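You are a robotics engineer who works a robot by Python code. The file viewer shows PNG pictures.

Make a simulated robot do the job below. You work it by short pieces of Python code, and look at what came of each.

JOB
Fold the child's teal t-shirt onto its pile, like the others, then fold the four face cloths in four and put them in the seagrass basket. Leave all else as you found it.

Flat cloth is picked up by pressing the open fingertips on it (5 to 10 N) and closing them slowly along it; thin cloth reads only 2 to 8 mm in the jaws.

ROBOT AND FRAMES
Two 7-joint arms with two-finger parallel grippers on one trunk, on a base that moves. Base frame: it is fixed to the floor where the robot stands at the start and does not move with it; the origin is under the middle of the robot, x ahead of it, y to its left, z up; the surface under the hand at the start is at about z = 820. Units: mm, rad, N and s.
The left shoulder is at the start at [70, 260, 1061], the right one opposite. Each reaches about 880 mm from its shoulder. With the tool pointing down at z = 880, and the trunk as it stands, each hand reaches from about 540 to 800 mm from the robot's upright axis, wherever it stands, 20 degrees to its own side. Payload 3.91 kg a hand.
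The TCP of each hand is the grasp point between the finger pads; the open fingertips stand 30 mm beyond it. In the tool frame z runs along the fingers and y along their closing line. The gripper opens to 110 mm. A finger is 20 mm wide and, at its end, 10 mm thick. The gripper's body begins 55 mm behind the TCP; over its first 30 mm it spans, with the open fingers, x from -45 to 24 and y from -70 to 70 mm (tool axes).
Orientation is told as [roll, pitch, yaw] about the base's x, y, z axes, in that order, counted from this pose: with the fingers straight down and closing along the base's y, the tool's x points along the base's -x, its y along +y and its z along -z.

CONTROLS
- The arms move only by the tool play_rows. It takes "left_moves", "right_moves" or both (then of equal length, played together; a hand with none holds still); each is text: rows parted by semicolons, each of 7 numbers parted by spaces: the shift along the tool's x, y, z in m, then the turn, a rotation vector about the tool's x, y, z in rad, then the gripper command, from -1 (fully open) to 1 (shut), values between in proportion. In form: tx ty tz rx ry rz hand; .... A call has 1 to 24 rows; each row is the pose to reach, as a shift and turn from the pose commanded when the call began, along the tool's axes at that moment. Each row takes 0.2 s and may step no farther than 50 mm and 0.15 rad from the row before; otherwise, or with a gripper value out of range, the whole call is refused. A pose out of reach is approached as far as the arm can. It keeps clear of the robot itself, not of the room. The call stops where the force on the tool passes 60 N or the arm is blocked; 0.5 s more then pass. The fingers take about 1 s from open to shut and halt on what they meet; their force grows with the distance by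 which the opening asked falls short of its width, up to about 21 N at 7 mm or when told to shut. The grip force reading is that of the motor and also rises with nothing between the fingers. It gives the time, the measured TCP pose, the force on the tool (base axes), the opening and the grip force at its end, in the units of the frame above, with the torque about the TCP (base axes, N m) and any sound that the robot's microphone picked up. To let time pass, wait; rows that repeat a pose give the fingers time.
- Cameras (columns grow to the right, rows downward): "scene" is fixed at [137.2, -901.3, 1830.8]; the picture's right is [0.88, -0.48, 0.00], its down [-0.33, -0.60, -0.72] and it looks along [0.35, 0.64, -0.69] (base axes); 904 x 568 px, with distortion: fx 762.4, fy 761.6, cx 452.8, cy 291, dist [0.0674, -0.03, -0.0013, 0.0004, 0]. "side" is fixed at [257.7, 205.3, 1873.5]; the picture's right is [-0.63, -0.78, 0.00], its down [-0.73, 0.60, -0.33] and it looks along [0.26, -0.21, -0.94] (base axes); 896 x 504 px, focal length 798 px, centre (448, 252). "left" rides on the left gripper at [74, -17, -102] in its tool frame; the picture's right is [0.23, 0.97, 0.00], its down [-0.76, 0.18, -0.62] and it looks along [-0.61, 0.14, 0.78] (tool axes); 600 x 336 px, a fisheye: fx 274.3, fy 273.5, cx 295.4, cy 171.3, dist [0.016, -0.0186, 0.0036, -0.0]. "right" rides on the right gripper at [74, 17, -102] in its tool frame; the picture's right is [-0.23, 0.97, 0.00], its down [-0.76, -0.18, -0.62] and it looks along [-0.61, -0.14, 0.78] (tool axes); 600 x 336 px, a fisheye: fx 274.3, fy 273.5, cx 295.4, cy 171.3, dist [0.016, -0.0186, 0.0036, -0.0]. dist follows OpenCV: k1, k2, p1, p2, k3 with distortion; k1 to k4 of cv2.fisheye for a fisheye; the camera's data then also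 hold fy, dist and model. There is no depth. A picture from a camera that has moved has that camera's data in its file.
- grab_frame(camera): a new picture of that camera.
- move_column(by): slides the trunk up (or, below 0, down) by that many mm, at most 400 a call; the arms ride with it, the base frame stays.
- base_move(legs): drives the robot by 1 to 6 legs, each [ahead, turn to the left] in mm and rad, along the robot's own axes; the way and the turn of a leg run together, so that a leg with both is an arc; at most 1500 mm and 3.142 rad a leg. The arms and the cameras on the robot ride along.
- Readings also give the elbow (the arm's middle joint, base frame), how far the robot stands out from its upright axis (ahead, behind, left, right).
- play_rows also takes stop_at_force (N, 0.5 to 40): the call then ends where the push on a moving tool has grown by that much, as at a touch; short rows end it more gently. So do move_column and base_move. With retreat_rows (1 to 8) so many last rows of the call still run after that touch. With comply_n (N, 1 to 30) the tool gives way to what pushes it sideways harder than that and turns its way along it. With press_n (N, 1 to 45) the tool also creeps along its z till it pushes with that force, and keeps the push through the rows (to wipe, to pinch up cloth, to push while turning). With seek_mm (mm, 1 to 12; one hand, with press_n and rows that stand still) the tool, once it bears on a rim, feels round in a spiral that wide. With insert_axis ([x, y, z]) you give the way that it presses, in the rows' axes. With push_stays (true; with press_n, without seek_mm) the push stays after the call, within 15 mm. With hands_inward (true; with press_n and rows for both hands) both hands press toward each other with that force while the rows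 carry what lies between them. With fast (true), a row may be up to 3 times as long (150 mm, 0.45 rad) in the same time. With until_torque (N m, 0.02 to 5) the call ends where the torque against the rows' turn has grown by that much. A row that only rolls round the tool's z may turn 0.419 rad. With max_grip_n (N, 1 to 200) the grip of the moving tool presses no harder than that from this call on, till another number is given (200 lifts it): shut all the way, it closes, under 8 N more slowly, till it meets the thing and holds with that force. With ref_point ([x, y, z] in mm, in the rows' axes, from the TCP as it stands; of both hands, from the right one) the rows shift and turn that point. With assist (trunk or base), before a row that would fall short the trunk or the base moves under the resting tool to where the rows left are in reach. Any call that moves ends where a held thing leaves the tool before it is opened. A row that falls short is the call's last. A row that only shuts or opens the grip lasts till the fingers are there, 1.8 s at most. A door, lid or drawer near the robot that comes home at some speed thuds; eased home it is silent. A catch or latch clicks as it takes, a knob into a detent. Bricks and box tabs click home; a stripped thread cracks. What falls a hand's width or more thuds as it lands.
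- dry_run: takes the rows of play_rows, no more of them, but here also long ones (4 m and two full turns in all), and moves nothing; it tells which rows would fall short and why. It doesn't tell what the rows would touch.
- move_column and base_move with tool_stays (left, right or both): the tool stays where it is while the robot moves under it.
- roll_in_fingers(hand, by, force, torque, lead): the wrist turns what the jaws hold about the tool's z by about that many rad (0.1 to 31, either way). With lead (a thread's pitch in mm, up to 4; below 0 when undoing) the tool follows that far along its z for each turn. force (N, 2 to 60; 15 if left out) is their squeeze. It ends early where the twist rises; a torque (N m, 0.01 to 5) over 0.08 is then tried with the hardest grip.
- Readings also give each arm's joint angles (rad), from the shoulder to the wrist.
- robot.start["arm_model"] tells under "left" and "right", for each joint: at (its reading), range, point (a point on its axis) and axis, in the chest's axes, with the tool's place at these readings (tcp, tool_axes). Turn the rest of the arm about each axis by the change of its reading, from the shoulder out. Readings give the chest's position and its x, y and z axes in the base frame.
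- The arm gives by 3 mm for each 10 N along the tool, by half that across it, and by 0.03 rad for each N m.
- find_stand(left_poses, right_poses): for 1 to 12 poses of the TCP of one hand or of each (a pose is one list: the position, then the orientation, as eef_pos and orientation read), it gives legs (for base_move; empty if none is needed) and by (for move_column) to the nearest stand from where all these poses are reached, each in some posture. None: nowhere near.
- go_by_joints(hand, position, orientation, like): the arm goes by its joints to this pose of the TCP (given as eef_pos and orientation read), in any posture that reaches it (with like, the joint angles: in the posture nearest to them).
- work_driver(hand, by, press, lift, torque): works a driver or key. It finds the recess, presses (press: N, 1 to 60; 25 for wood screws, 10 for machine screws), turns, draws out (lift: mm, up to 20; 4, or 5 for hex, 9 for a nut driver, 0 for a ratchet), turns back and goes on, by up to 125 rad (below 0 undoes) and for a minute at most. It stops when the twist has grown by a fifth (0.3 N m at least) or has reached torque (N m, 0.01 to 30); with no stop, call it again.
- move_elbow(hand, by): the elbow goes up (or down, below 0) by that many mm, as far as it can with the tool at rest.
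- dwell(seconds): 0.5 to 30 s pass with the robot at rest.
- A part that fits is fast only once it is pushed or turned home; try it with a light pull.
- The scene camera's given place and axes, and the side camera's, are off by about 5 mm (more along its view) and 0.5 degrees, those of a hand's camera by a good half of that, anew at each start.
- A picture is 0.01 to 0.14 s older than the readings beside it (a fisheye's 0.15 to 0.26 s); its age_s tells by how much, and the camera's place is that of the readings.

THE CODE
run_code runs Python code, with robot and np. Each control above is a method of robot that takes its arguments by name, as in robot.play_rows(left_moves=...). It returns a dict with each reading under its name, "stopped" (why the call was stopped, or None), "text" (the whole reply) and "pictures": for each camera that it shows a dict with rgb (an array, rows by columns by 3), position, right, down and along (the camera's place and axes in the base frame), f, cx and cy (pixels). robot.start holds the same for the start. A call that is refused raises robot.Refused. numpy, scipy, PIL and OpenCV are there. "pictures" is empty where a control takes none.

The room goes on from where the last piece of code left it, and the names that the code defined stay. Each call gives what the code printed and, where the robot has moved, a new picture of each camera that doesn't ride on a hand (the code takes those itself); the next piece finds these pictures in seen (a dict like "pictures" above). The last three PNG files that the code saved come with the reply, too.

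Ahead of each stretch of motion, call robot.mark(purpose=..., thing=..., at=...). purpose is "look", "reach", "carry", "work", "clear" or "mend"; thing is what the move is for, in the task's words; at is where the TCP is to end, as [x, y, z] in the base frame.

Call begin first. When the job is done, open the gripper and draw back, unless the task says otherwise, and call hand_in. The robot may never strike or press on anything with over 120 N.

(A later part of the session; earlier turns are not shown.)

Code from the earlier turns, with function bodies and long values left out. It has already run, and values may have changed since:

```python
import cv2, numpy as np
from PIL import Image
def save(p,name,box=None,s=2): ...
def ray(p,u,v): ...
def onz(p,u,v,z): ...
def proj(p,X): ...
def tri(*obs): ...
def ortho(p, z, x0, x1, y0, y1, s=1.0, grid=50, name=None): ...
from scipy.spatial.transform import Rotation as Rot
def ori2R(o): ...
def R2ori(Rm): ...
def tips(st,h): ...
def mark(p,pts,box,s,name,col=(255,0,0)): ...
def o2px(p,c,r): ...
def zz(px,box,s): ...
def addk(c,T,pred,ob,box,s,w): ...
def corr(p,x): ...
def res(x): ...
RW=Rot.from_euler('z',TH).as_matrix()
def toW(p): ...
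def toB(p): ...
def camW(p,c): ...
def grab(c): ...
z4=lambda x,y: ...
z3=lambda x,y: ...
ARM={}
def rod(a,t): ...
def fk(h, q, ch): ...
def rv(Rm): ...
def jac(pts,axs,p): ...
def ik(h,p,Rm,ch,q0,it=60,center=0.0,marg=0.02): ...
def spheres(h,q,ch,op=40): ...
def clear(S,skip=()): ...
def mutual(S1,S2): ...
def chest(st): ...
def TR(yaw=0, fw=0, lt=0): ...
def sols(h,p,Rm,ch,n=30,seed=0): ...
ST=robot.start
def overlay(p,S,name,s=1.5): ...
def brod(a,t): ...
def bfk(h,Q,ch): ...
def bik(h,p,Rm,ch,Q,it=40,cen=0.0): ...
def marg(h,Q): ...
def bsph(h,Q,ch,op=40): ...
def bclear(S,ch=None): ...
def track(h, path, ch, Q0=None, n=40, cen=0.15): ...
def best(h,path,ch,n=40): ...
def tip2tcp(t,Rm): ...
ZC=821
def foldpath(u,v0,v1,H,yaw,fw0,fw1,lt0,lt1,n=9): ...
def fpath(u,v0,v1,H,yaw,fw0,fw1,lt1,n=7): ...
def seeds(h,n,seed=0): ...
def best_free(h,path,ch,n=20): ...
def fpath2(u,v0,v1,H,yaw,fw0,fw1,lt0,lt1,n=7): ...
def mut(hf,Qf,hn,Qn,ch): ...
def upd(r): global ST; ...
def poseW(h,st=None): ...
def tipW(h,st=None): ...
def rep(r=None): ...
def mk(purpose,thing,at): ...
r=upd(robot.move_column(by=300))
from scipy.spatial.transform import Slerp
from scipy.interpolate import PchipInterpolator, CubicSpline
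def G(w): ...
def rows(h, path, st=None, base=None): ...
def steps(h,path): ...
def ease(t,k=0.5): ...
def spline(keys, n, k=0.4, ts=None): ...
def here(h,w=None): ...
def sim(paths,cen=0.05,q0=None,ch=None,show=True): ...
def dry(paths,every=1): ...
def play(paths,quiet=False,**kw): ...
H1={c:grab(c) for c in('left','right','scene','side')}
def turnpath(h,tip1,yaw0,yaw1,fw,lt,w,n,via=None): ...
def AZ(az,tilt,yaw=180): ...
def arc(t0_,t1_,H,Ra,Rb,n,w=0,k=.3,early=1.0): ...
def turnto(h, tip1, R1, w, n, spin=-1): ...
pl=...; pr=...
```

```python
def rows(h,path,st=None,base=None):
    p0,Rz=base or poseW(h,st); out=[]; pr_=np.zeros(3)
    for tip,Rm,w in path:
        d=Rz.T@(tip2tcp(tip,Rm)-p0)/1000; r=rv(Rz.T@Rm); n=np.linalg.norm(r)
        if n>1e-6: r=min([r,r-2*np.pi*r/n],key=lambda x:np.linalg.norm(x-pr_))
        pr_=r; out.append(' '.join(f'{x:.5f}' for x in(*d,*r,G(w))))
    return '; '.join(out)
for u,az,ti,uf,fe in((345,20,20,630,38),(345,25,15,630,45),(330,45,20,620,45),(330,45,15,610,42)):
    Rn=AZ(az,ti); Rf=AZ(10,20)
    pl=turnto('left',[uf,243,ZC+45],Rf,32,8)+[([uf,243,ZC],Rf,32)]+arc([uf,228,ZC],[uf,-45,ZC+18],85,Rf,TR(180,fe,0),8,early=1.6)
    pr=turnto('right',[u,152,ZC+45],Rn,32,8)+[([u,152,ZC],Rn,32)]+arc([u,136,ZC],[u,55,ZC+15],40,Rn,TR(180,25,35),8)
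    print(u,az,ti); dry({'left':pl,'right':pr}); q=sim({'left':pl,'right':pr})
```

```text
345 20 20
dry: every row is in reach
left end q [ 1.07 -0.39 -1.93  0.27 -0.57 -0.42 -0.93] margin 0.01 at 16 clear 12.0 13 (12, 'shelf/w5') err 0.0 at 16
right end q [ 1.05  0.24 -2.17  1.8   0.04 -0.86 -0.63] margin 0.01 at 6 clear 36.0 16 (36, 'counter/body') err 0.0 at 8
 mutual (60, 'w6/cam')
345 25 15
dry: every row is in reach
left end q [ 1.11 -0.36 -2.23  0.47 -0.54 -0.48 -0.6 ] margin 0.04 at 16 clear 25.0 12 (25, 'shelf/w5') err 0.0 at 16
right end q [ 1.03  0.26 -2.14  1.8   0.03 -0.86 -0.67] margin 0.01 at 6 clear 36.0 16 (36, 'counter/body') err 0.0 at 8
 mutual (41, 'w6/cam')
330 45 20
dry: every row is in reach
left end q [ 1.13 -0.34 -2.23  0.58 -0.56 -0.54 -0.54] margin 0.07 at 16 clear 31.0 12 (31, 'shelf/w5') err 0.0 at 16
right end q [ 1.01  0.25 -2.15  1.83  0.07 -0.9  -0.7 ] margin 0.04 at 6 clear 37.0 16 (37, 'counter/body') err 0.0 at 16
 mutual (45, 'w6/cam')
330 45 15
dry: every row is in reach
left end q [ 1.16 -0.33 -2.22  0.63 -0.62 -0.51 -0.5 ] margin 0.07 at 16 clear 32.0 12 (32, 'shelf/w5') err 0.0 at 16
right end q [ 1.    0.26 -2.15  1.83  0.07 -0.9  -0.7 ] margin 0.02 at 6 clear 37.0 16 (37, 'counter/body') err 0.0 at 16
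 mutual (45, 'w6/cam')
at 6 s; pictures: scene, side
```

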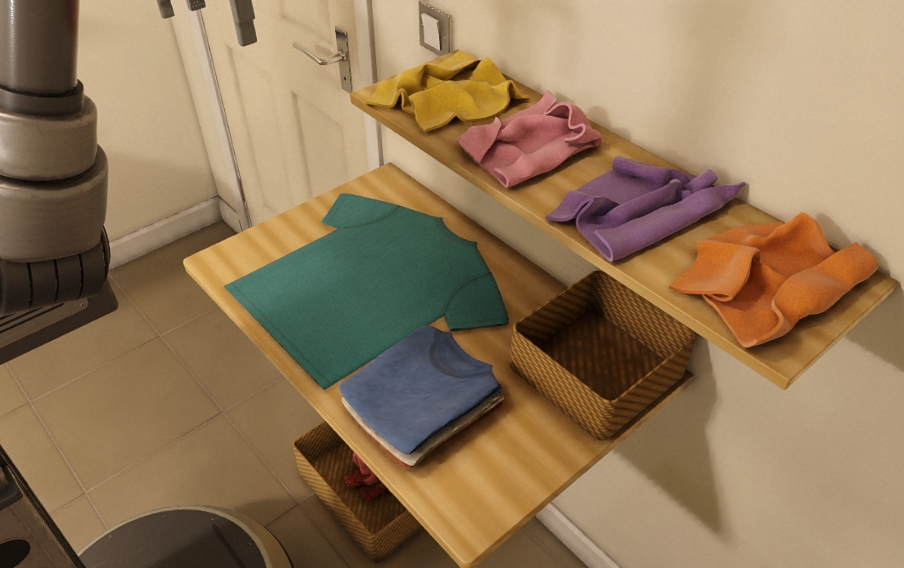

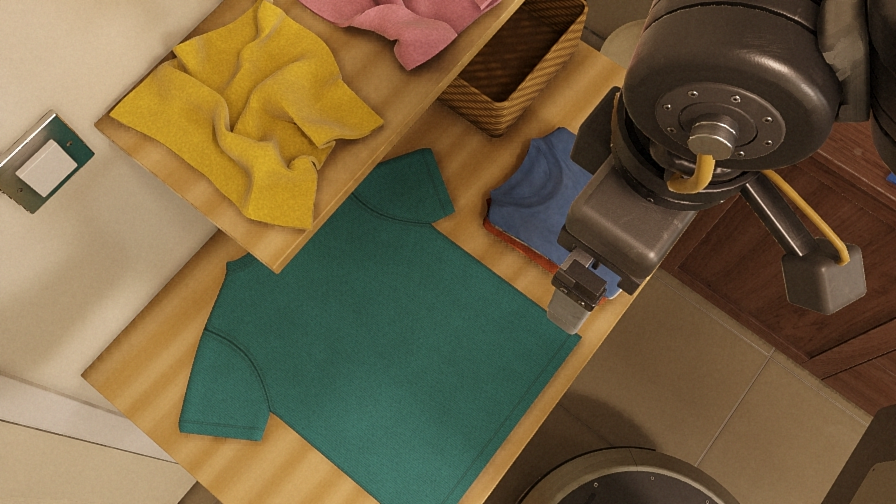

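```python
Rn=AZ(25,15); Rf=AZ(20,15)
tf=np.array([630,233,ZC+40.]); tn=np.array([343,157,ZC+40.])
pl=turnto('left',tf,Rf,34,22); pr=turnto('right',tn,Rn,34,22)
print(steps('left',pl),steps('right',pr)); q=sim({'left':pl,'right':pr}); dry({'left':pl,'right':pr})
mk('reach','teal t-shirt',tf)
r=play({'left':pl,'right':pr})
def fingers(h,st=None):
    st=st or ST; p,Rm=poseW(h,st); o=st[h+'_opening']/2
    return [np.array([p+Rm@np.array([sx*10,sy*(o+t),30]) for sx,t in((-1,0),(1,0),(1,10),(-1,10))]) for sy in(-1,1)]
def view(p,z,c,half,s,name=None,polys=(),grid=20):
    x0,x1,y0,y1=c[0]-half,c[0]+half,c[1]-half,c[1]+half
    im=ortho(p,z,x0,x1,y0,y1,s,grid=grid)
    for P in polys:
        cv2.polylines(im,[np.array([[(y1-a[1])*s,(x1-a[0])*s] for a in P]).round().astype(np.int32)],True,(255,60,60),1,cv2.LINE_AA)
    if name: Image.fromarray(im).save(name)
    return im
def cat(ims,name,ax=1):
    if ax==1:
        H=max(i.shape[0] for i in ims); ims=[np.pad(i,((0,H-i.shape[0]),(0,4),(0,0))) for i in ims]
    else:
        W_=max(i.shape[1] for i in ims); ims=[np.pad(i,((0,4),(0,W_-i.shape[1]),(0,0))) for i in ims]
    im=np.concatenate(ims,ax)
    if name: Image.fromarray(im).save(name)
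    return im
def up(p,s=1.5): return cv2.resize(p['rgb'],None,fx=s,fy=s,interpolation=cv2.INTER_CUBIC)
cl,cr=grab('left'),grab('right')
cat([up(cl),up(cr)],'a.png')
cat([view(cl,823,tf,80,4,polys=fingers('left')),view(cr,823,tn,80,4,polys=fingers('right'))],'b.png');
```

```text
(np.float64(28.6), np.float64(0.128)) (np.float64(34.8), np.float64(0.124))
left end q [ 1.41  0.08 -2.41  0.79 -0.73  0.17 -0.25] margin 0.14 at 0 clear 79.0 21 (79, 'shelf/w5') err 0.0 at 21
right end q [ 1.26 -0.38 -2.03  1.3  -1.09 -0.44 -0.32] margin 0.02 at 19 clear 74.0 10 (177, 'shelf/body') err 0.0 at 21
 mutual (87, 'fore/w5')
dry: every row is in reach
t 11.3 stopped None chest [ -67.7    8.3 1361. ] 0.0
  left tip [630.2 232.9 861.8] z [ 0.24  0.09 -0.97] y [ 0.34 -0.94 -0.  ] op 34.1 gf 0.1 F [-0.4 -0.3  0.2] q [ 1.37  0.1  -2.24  0.73 -0.83  0.1  -0.39] (77, 'shelf/w5')
  right tip [342.4 156.4 861.6] z [ 0.24  0.11 -0.97] y [ 0.42 -0.91  0.  ] op 34.1 gf 0.0 F [-0.  -0.2 -0.2] q [ 1.2  -0.36 -1.94  1.28 -1.16 -0.51 -0.38] (98, 'counter/finger')
at 11 s; pictures: scene, side, a.png, b.png
```

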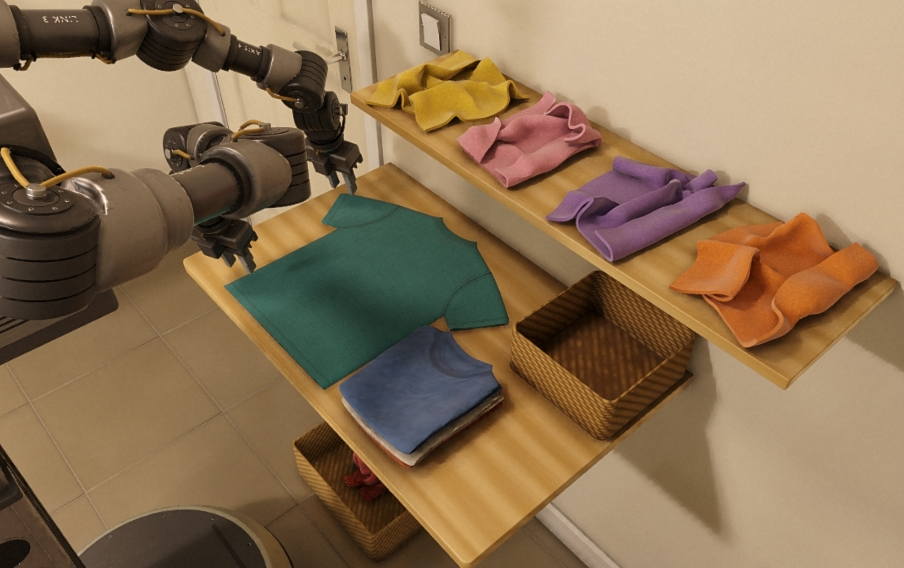

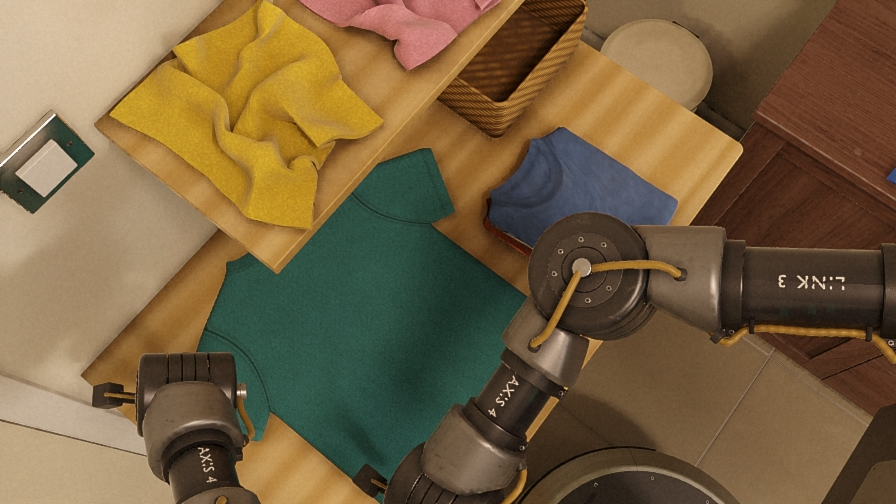

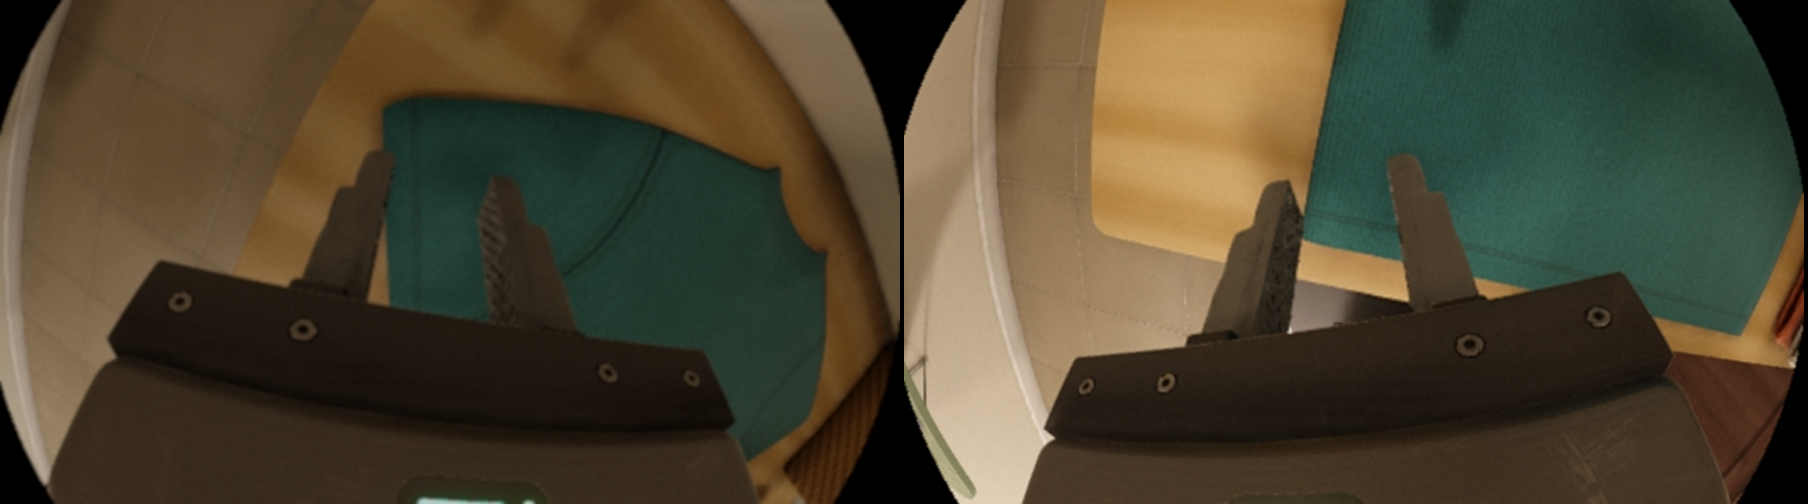

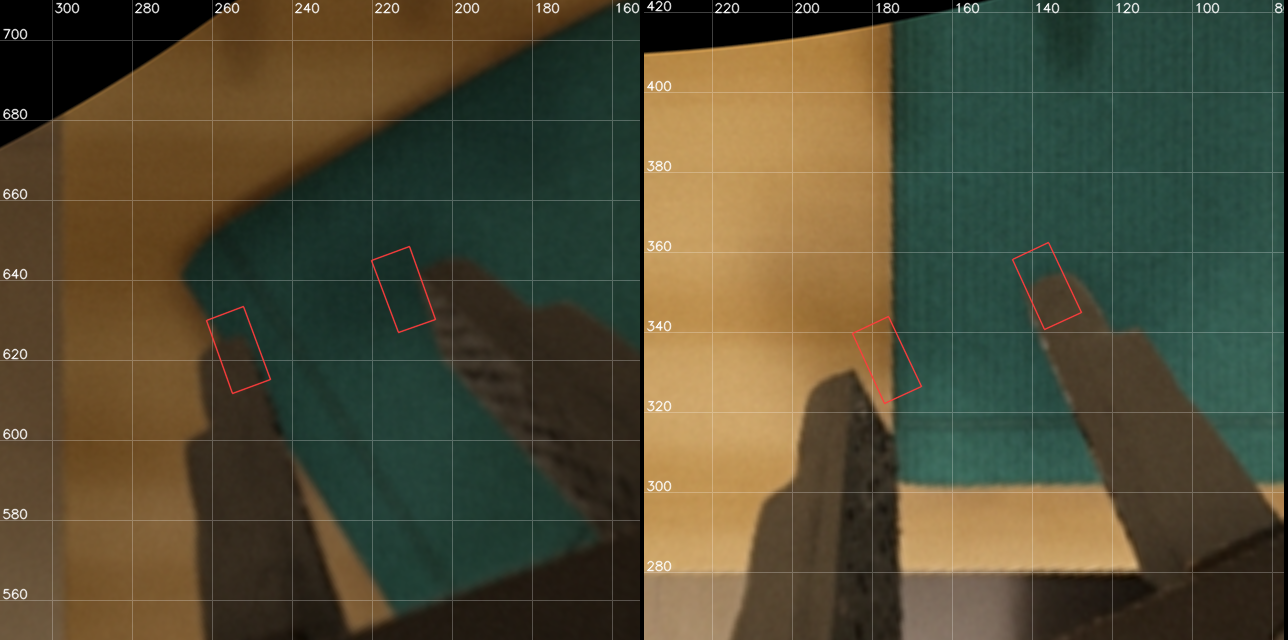

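```python
def line(h,tip1,R1=None,w=None,n=3,k=.4):
    a=here(h); return spline([a,(np.array(tip1,float),a[1] if R1 is None else R1,a[2] if w is None else w)],n,k)
def pinch(spec,force=7,wait=4,nclose=5,hold=2,wend=12):
    # spec: hand -> +1/-1/0 : the finger on that side of the tool's y stays still
    paths={}
    for h,s in spec.items():
        t,Rm,w0=here(h); p=[(t,Rm,w0)]*wait
        for w in np.linspace(w0,wend,nclose+1)[1:]: p.append((t+Rm[:,1]*s*(w0-w)/2,Rm,w))
        p+=[(t+Rm[:,1]*s*(w0-5)/2,Rm,0)]*(1+hold); paths[h]=p
    return play(paths,press_n=force)
tf=np.array([635,232,ZC+10.]); tn=np.array([343,155,ZC+10.])
mk('reach','teal t-shirt',tf)
play({'left':line('left',tf,Rf,34),'right':line('right',tn,Rn,34)})
r=pinch({'left':1,'right':1}); print(r['text'])
cl,cr=grab('left'),grab('right')
cat([up(cl),up(cr)],'a.png');
```

```text
t 12.4 stopped None chest [ -67.2    7.5 1361. ] 0.0
  left tip [635.2 232.1 831.1] z [ 0.25  0.09 -0.97] y [ 0.34 -0.94  0.  ] op 34.1 gf 0.0 F [-0.2 -0.2  0.2] q [ 1.26  0.03 -2.22  0.48 -0.81  0.16 -0.5 ] (68, 'counter/finger')
  right tip [343.7 154.  831.1] z [ 0.23  0.11 -0.97] y [ 0.43 -0.9   0.  ] op 34.1 gf 0.1 F [-0.  -0.2  0. ] q [ 1.14 -0.35 -1.96  1.2  -1.09 -0.53 -0.48] (68, 'counter/finger')
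t 15.4 stopped None chest [ -69.4    7.6 1360.9] 0.0
  left tip [642.7 219.5 824.8] z [ 0.25  0.09 -0.97] y [ 0.34 -0.94  0.  ] op 3.6 gf 21.0 F [-2.   1.2  8. ] q [ 1.19 -0.11 -2.55  0.24 -0.69  0.45 -0.33] (60, 'counter/finger')
  right tip [350.9 143.7 824.9] z [ 0.24  0.11 -0.96] y [ 0.42 -0.91 -0.  ] op 3.8 gf 6.4 F [-0.4  1.7  6.5] q [ 1.13 -0.32 -1.97  1.21 -1.05 -0.54 -0.51] (61, 'counter/finger')
clock: 15.4
left_eef_pos: [572.1, 351.2, 853.8]
left_orientation: [0.0, 0.265, -2.573]
left_ft_force: [-2.2, 0.7, 8.0]
left_mean force: [-1.45, 0.89, 7.28]
left_ft_torque: [0.05, 0.02, 0.0]
left_opening: 3.6
left_gripper_force: 21.0
left_joint angles: [1.192, -0.106, -2.552, 0.236, -0.691, 0.454, -0.328]
left_elbow: [286.0, 280.0, 1199.0]
right_eef_pos: [304.5, 212.4, 853.8]
right_orientation: [-0.002, 0.267, -2.484]
right_ft_force: [-0.8, 1.6, 6.5]
right_mean force: [-0.89, 1.44, 6.94]
right_ft_torque: [0.02, -0.02, -0.01]
right_opening: 3.8
right_gripper_force: 6.4
right_joint angles: [1.133, -0.316, -1.967, 1.213, -1.054, -0.536, -0.51]
right_elbow: [331.0, -36.0, 1202.0]
left joints allow a turn about the tool's z of: [2.618, -3.316]
right joints allow a turn about the tool's z of: [2.967, -2.618]
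trunk travel left (down, up): [-871.0, 69.0]
robot x, y, heading: [-70.8, -4.8, 0.22]
stands out: [760.0, 280.0, 320.0, 330.0]
chest position: [-69.4, -7.9, 1360.9]
chest axes: [[0.9755, 0.2201, 0.0015], [-0.2201, 0.9755, 0.0001], [-0.0015, -0.0004, 1.0]]
at 16 s; pictures: scene, side, a.png
```

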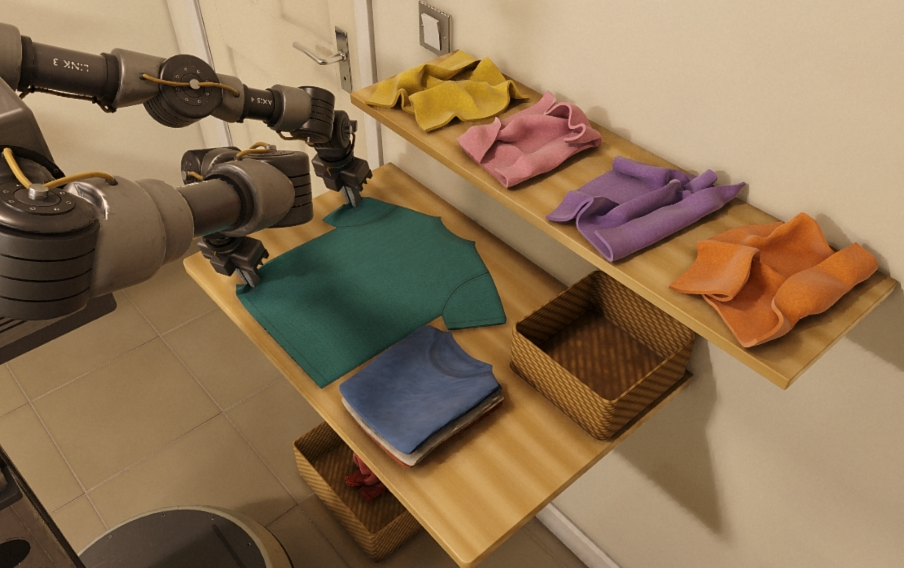

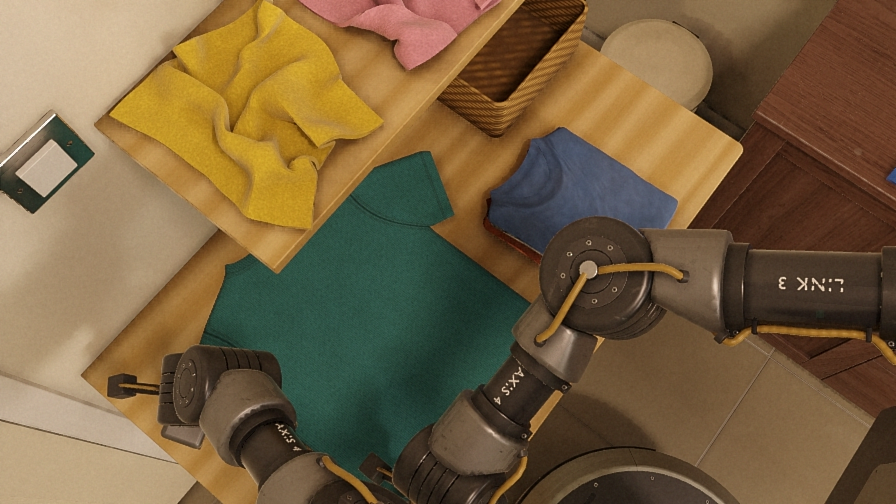

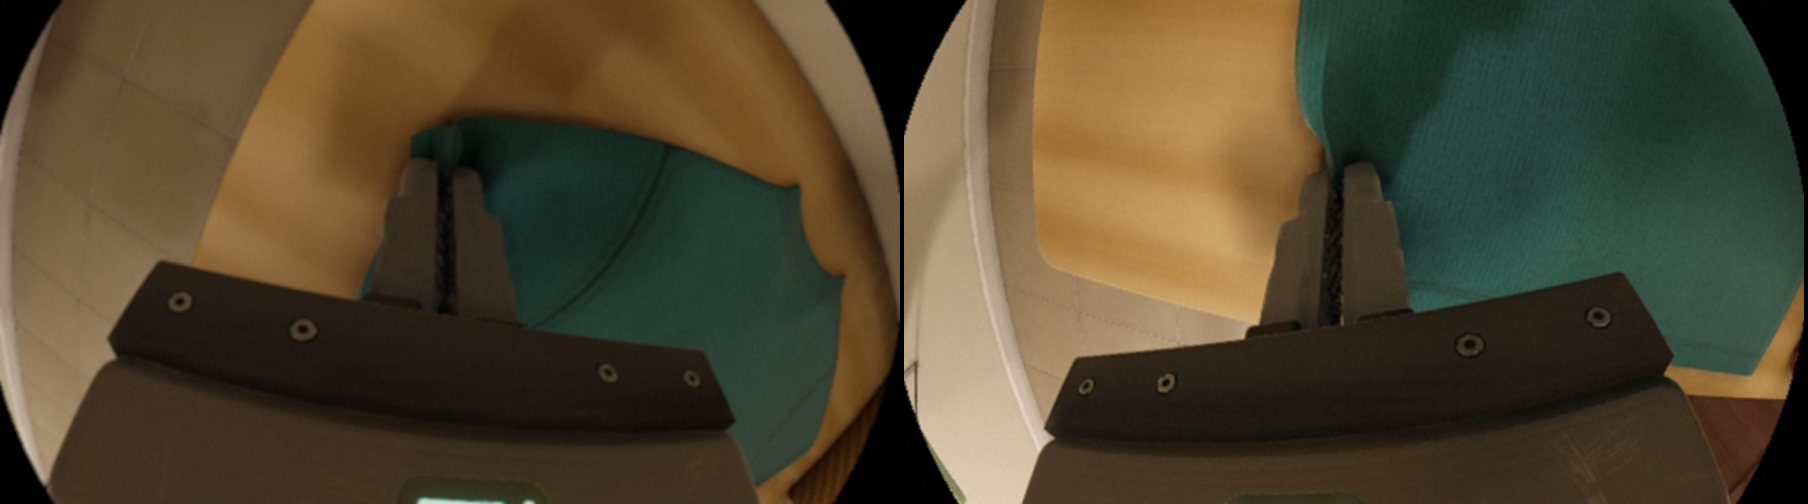

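```python
s_,d_=grab('scene'),grab('side')
cat([ortho(s_,823,270,800,-300,300,1.4),ortho(d_,823,270,800,-300,300,1.4)],'a.png')
def foldarc(h,t1,H,R1,n,bulge=0,early=1.0,k=.4):
    p=arc(tipW(h),t1,H,poseW(h)[1],R1,n,0,k,early); T=ease(np.arange(1,n+1)/n,k)
    return [(t+np.array([bulge*np.sin(np.pi*s),0,0]),Rm,w) for (t,Rm,w),s in zip(p,T)]
pl=foldarc('left',[640,-14,ZC+24],78,AZ(-5,45),16,bulge=-6,early=1.9); pr=foldarc('right',[346,62,ZC+24],30,TR(180,20,35),16)
print(steps('left',pl),steps('right',pr)); q=sim({'left':pl,'right':pr}); dry({'left':pl,'right':pr})
```

```text
(np.float64(26.8), np.float64(0.096)) (np.float64(10.9), np.float64(0.057))
left end q [ 1.12 -0.15 -1.98  0.72 -0.42 -0.61 -0.93] margin 0.25 at 15 clear 36.0 10 (36, 'shelf/w5') err 0.0 at 0
right end q [ 0.94  0.31 -1.88  1.79 -0.25 -0.77 -0.68] margin 0.11 at 0 clear 49.0 15 (49, 'counter/body') err 0.0 at 0
 mutual (42, 'w6/cam')
dry: every row is in reach
at 17 s; pictures: scene, side, a.png
```

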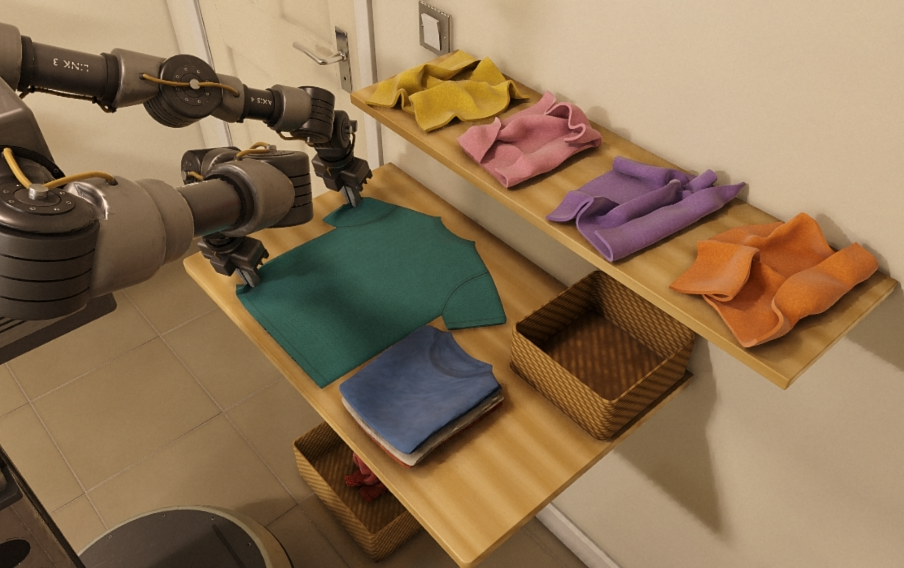

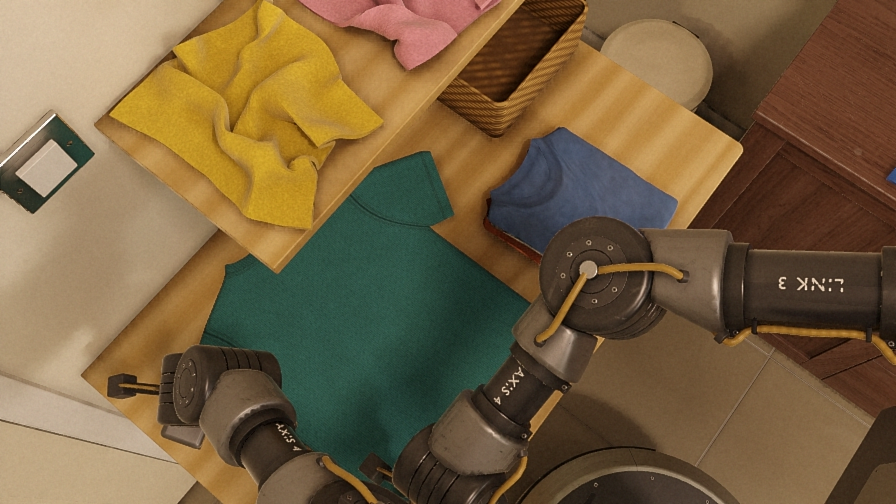

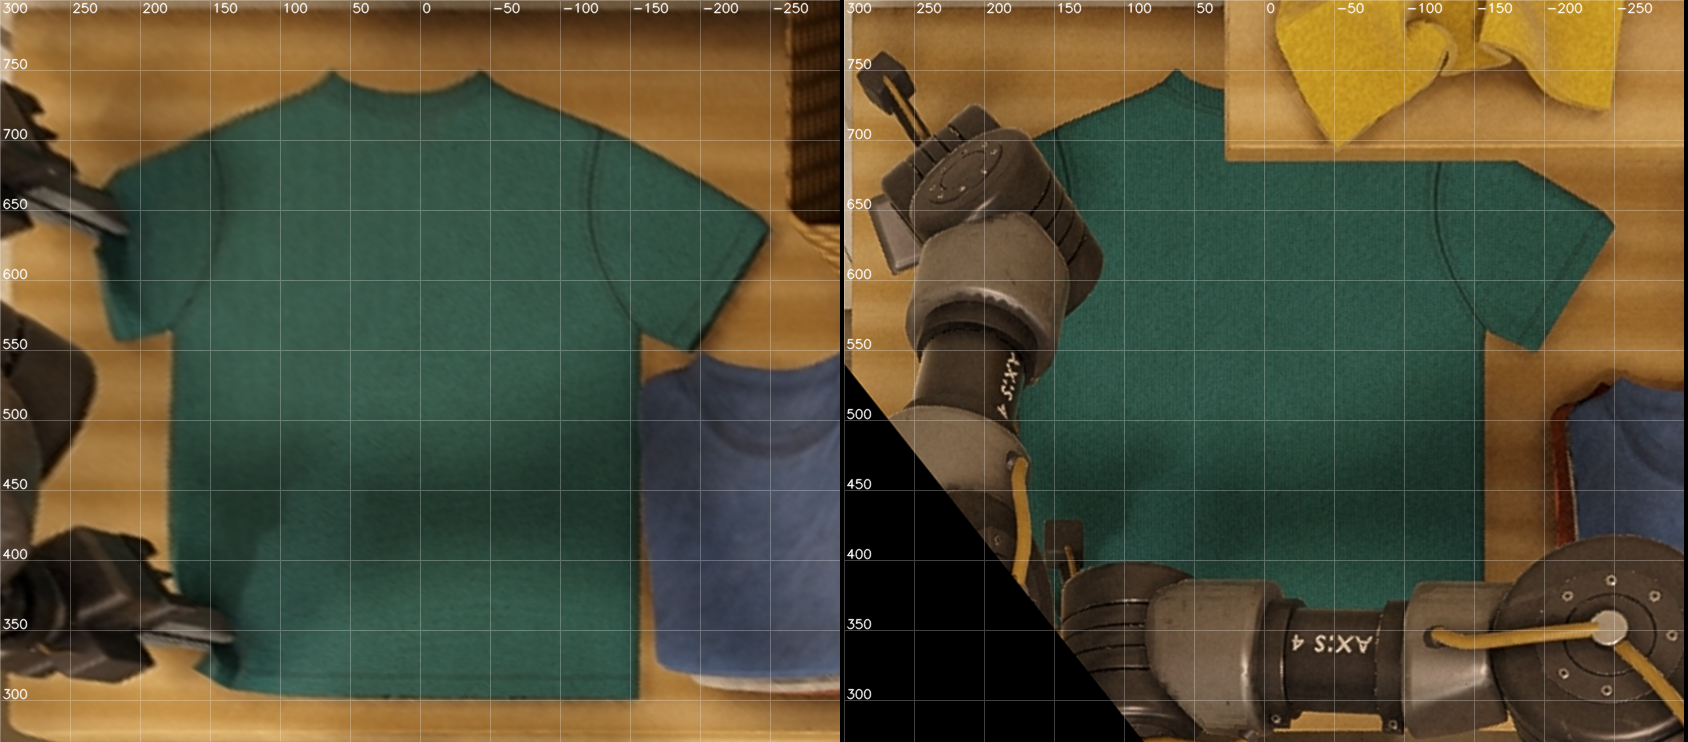

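```python
mk('work','teal t-shirt',[640,-14,ZC+45])
r=play({'left':pl,'right':pr})
def look(z=826,box=(270,800,-300,300),s=1.4):
    global s_,d_,cl,cr
    s_,d_,cl,cr=grab('scene'),grab('side'),grab('left'),grab('right')
    cat([ortho(s_,z,*box,s),ortho(d_,z,*box,s)],'a.png'); cat([up(cl),up(cr)],'b.png')
look()
```

```text
t 20.6 stopped None chest [ -67.4    7.5 1360.7] 0.0
  left tip [639.7 -14.9 841.7] z [ 0.7  -0.06 -0.71] y [-0.08 -1.    0.  ] op 3.5 gf 20.4 F [-0.4 -0.2  0.4] q [ 1.16 -0.19 -2.14  0.7  -0.45 -0.55 -0.74] (56, 'counter/body')
  right tip [346.9  60.1 842.4] z [ 0.33  0.54 -0.78] y [-0.   -0.82 -0.57] op 3.6 gf 6.7 F [ 0.8 -0.1 -0.7] q [ 0.97  0.3  -1.92  1.78 -0.24 -0.76 -0.64] (48, 'counter/body')
at 21 s; pictures: scene, side, a.png, b.png
```

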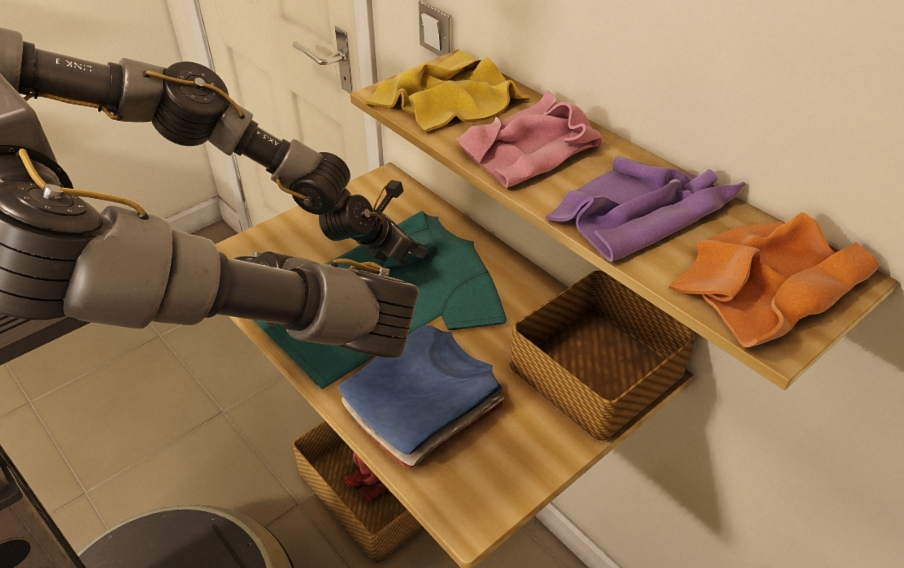

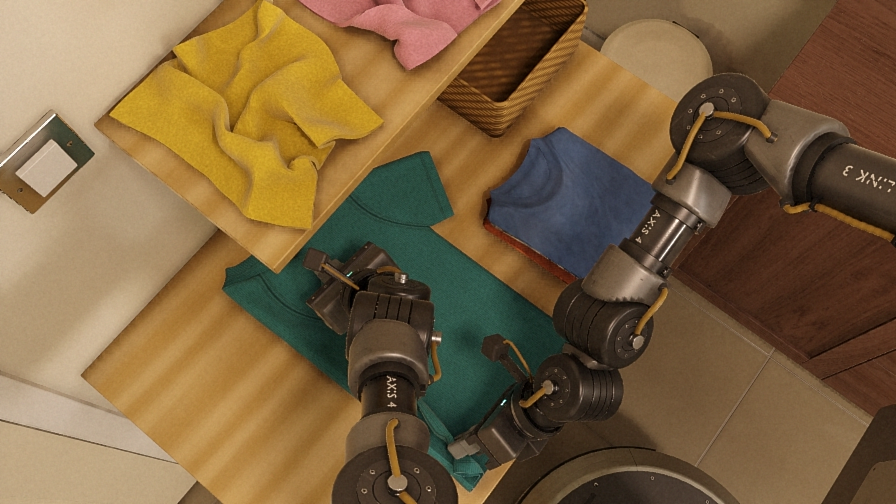

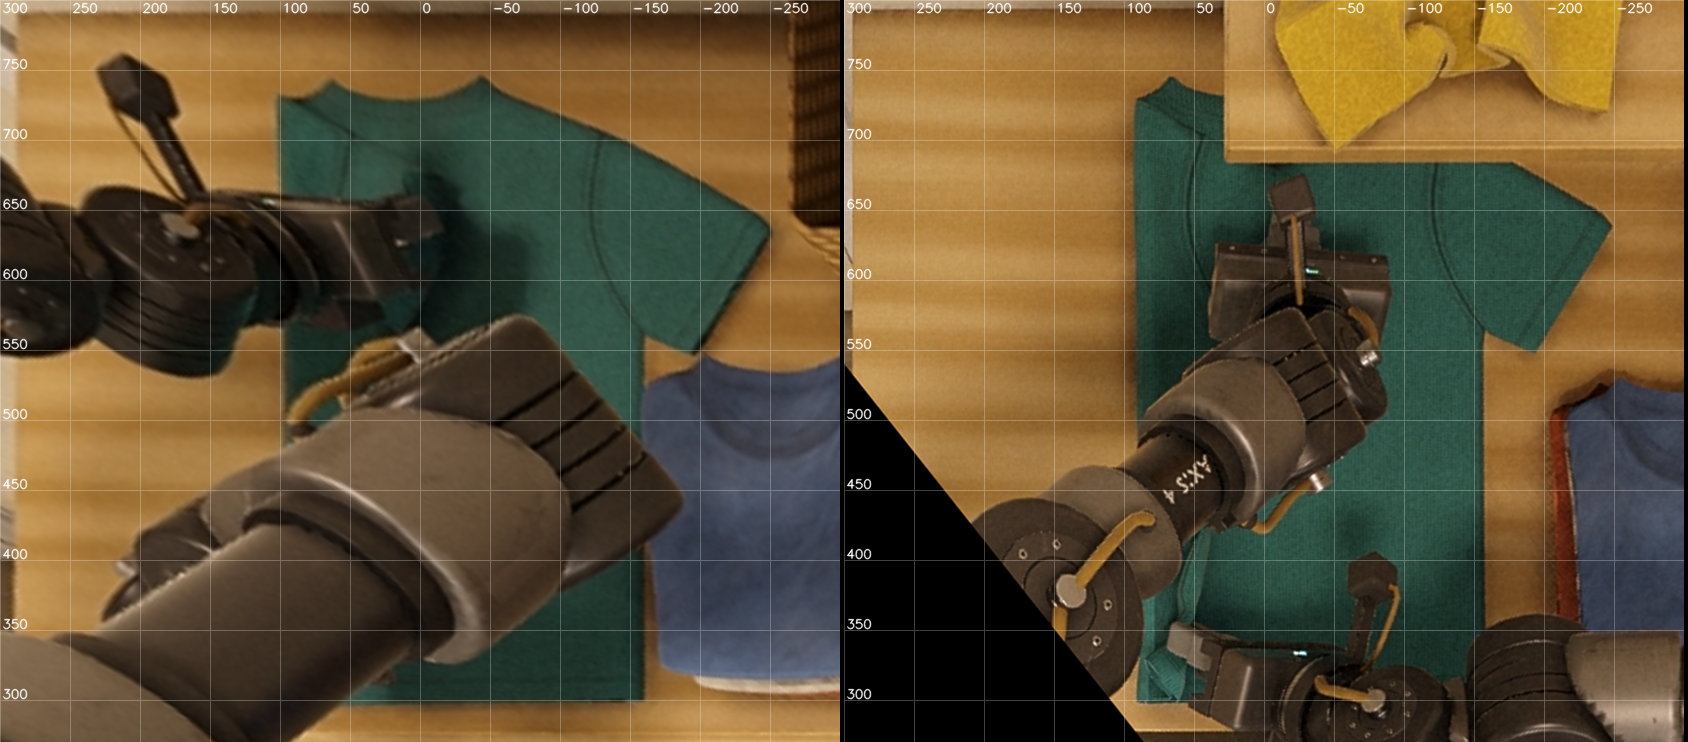

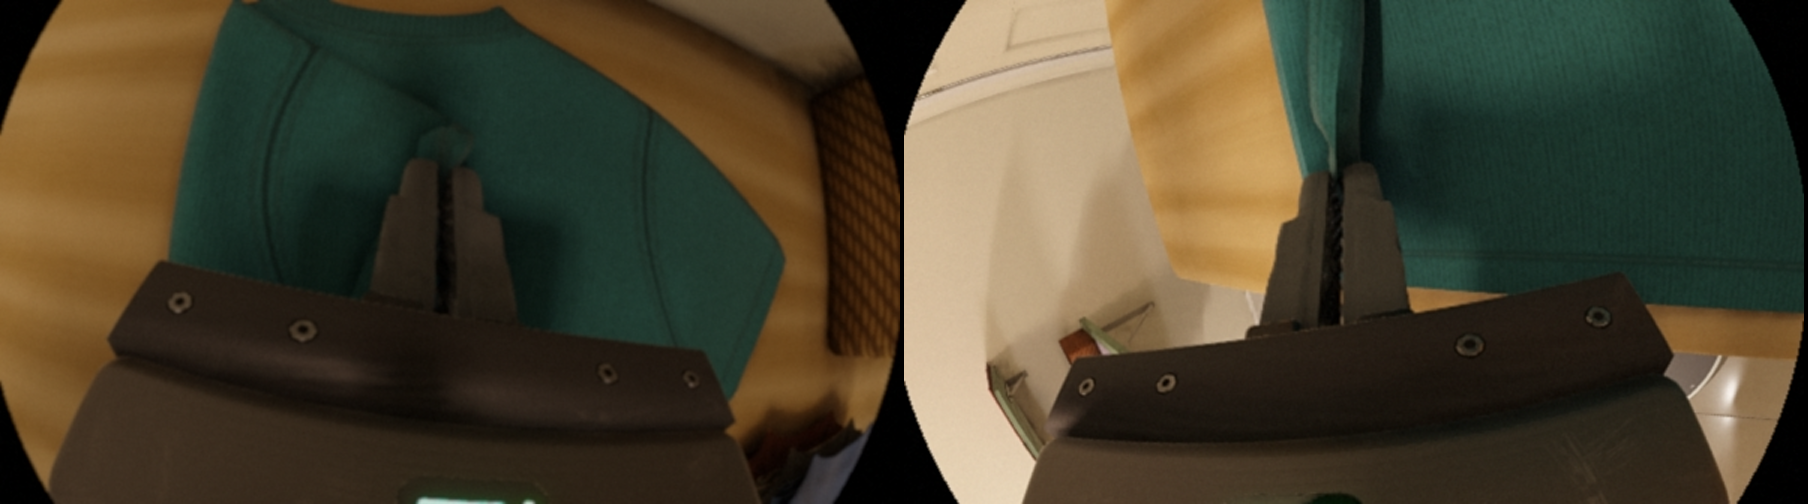

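```python
def keys(h,ks,ns):
    # ks: list of (tip,R or None,opening); ns: rows for each leg; one smooth path
    a=here(h); K=[a]
    for t,Rm,w in ks: K.append((np.array(t,float),K[-1][1] if Rm is None else Rm,w))
    ts=np.r_[0,np.cumsum(ns)]/np.sum(ns); p=spline(K,int(np.sum(ns)),0,ts)
    # a shut grip stays shut until a key opens it
    W_=[0 if(a[2]<14) else a[2]]+[k[2] for k in ks]
    return [(t,Rm,float(np.interp((i+1)/len(p),ts,W_))) for i,(t,Rm,w) in enumerate(p)]
tl,tr=tipW('left'),tipW('right')
pl=keys('left',[(tl+[0,-16,2],None,40),(tl+[0,-60,14],None,40),([590,-95,ZC+75],AZ(-12,42),40)],[3,3,3])
pr=keys('right',[(tr+[0,-14,6],None,36),(tr+[0,-55,16],None,36),([352,-70,ZC+85],TR(180,20,20),36)],[3,3,3])
print(steps('left',pl),steps('right',pr)); q=sim({'left':pl,'right':pr}); dry({'left':pl,'right':pr})
mk('clear','teal t-shirt',[590,-95,ZC+95])
r=play({'left':pl,'right':pr}); look()
```

```text
(np.float64(29.4), np.float64(0.046)) (np.float64(34.8), np.float64(0.085))
left end q [ 1.22 -0.21 -1.93  0.94 -0.64 -0.69 -0.81] margin 0.02 at 5 clear 56.0 0 (56, 'counter/body') err 0.0 at 5
right end q [ 1.23  0.47 -1.92  2.11 -0.81 -0.85 -0.2 ] margin 0.41 at 8 clear 49.0 0 (49, 'counter/body') err 0.0 at 8
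 mutual (27, 'w6/cam')
dry: every row is in reach
t 23.0 stopped None chest [ -66.9    7.5 1361. ] 0.0
  left tip [590.8 -94.3 896. ] z [ 0.65 -0.14 -0.74] y [-0.21 -0.98  0.  ] op 40.4 gf 0.1 F [-0.  -0.2  0.4] q [ 1.21 -0.2  -1.9   0.94 -0.63 -0.7  -0.84] (56, 'shelf/w5')
  right tip [352.3 -70.1 905.7] z [ 0.35  0.32 -0.88] y [ 0.   -0.94 -0.35] op 35.9 gf 0.0 F [-0.  -0.2 -0.3] q [ 1.24  0.46 -1.95  2.11 -0.78 -0.85 -0.2 ] (90, 'pile/body')
at 23 s; pictures: scene, side, a.png, b.png
```

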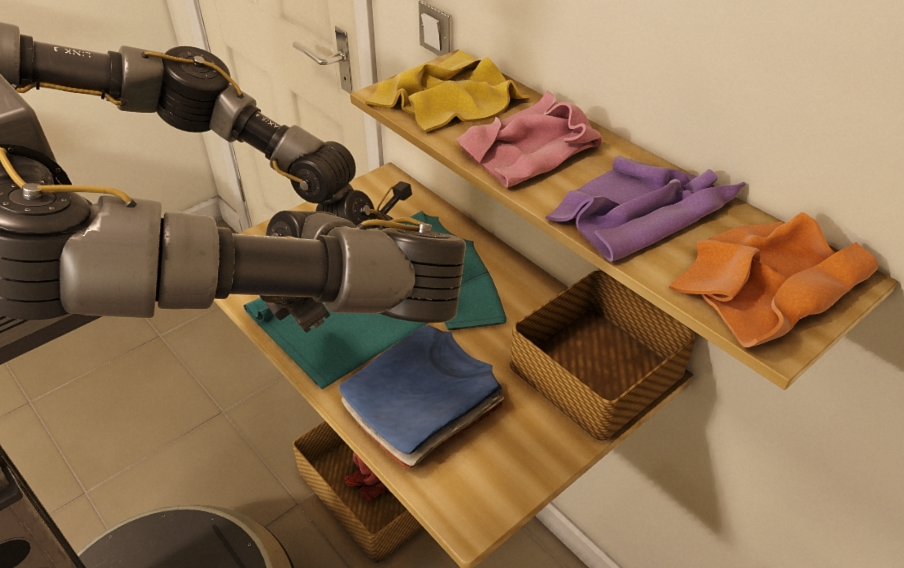

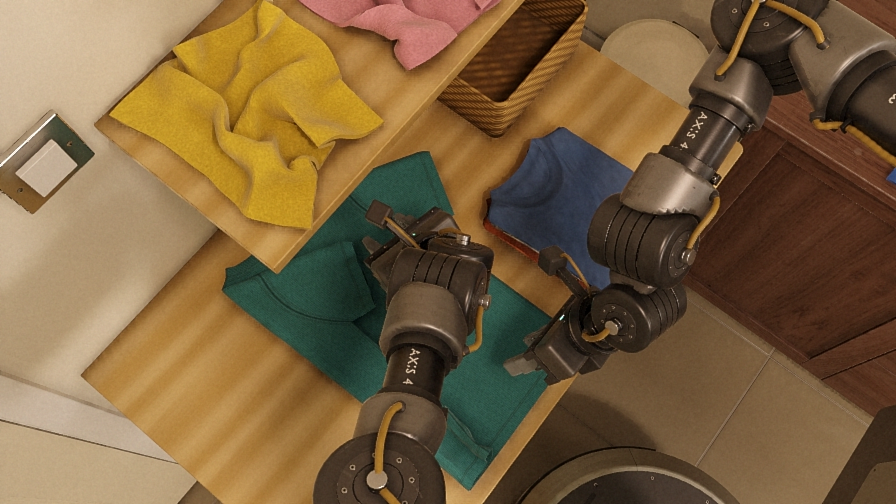

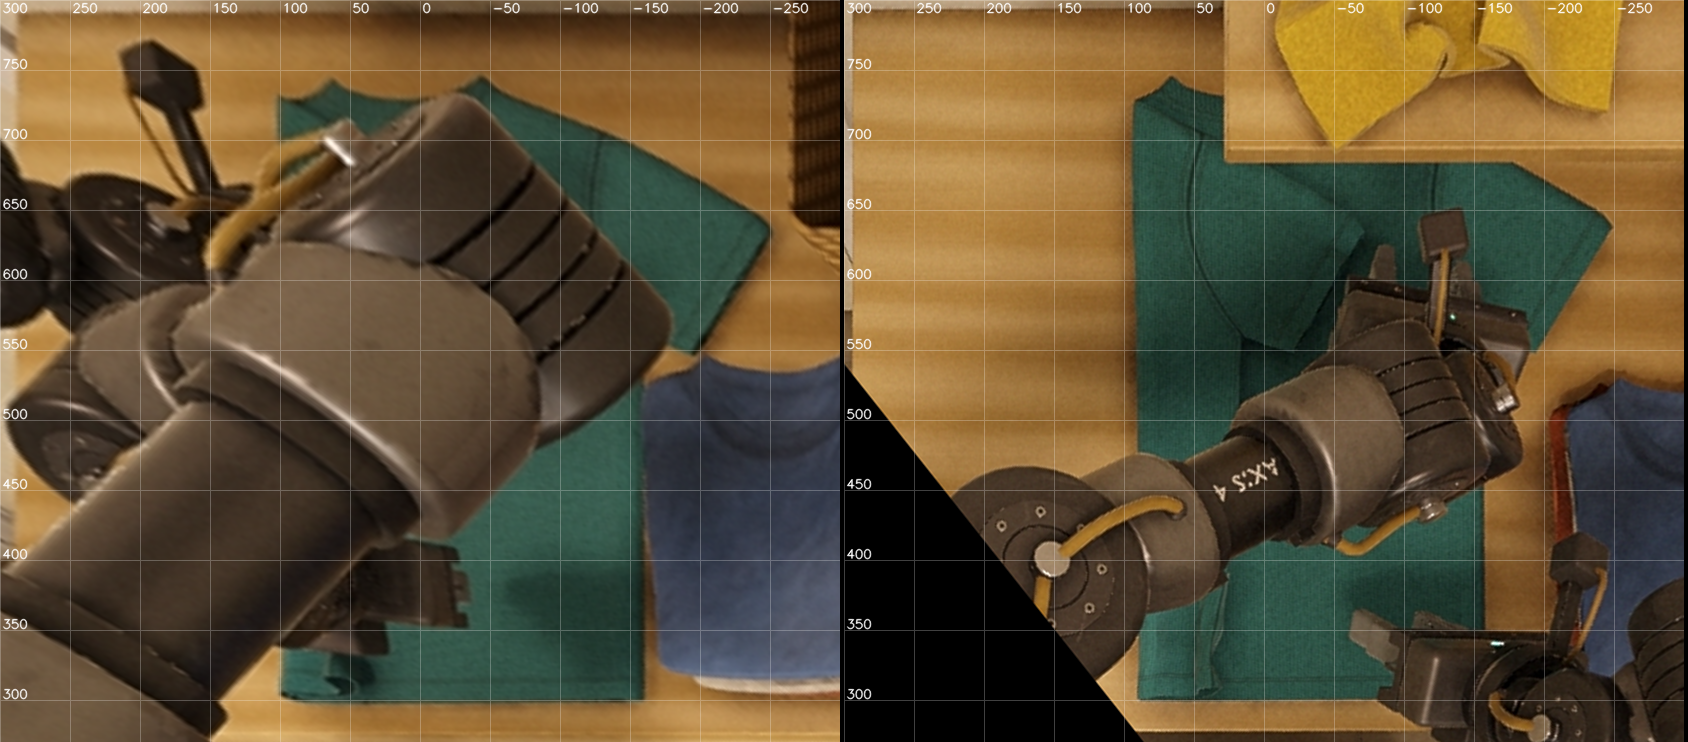

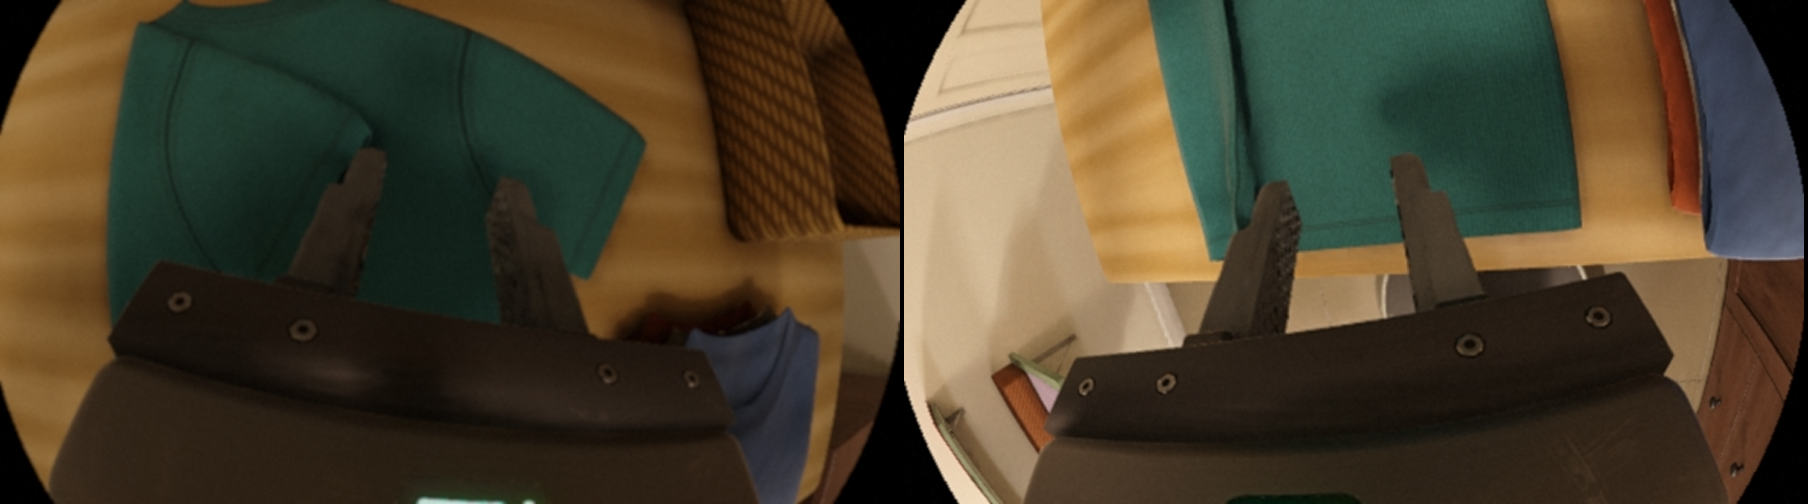

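```python
def crop(p,X_,r,s):
    u,v=proj(p,X_)[0]; u=int(u);v=int(v); im=np.pad(p['rgb'],((r,r),(r,r),(0,0)))[v:v+2*r,u:u+2*r]
    return cv2.resize(im,None,fx=s,fy=s,interpolation=cv2.INTER_CUBIC)
def gam(im,g=.65): return (255*(im/255.)**g).astype(np.uint8)
cat([gam(crop(s_,[330,50,830],35,8)),gam(crop(d_,[350,50,830],56,5)),gam(crop(cr,[370,50,830],90,3.1))],'a.png');
```

```text
at 23 s; pictures: a.png
```

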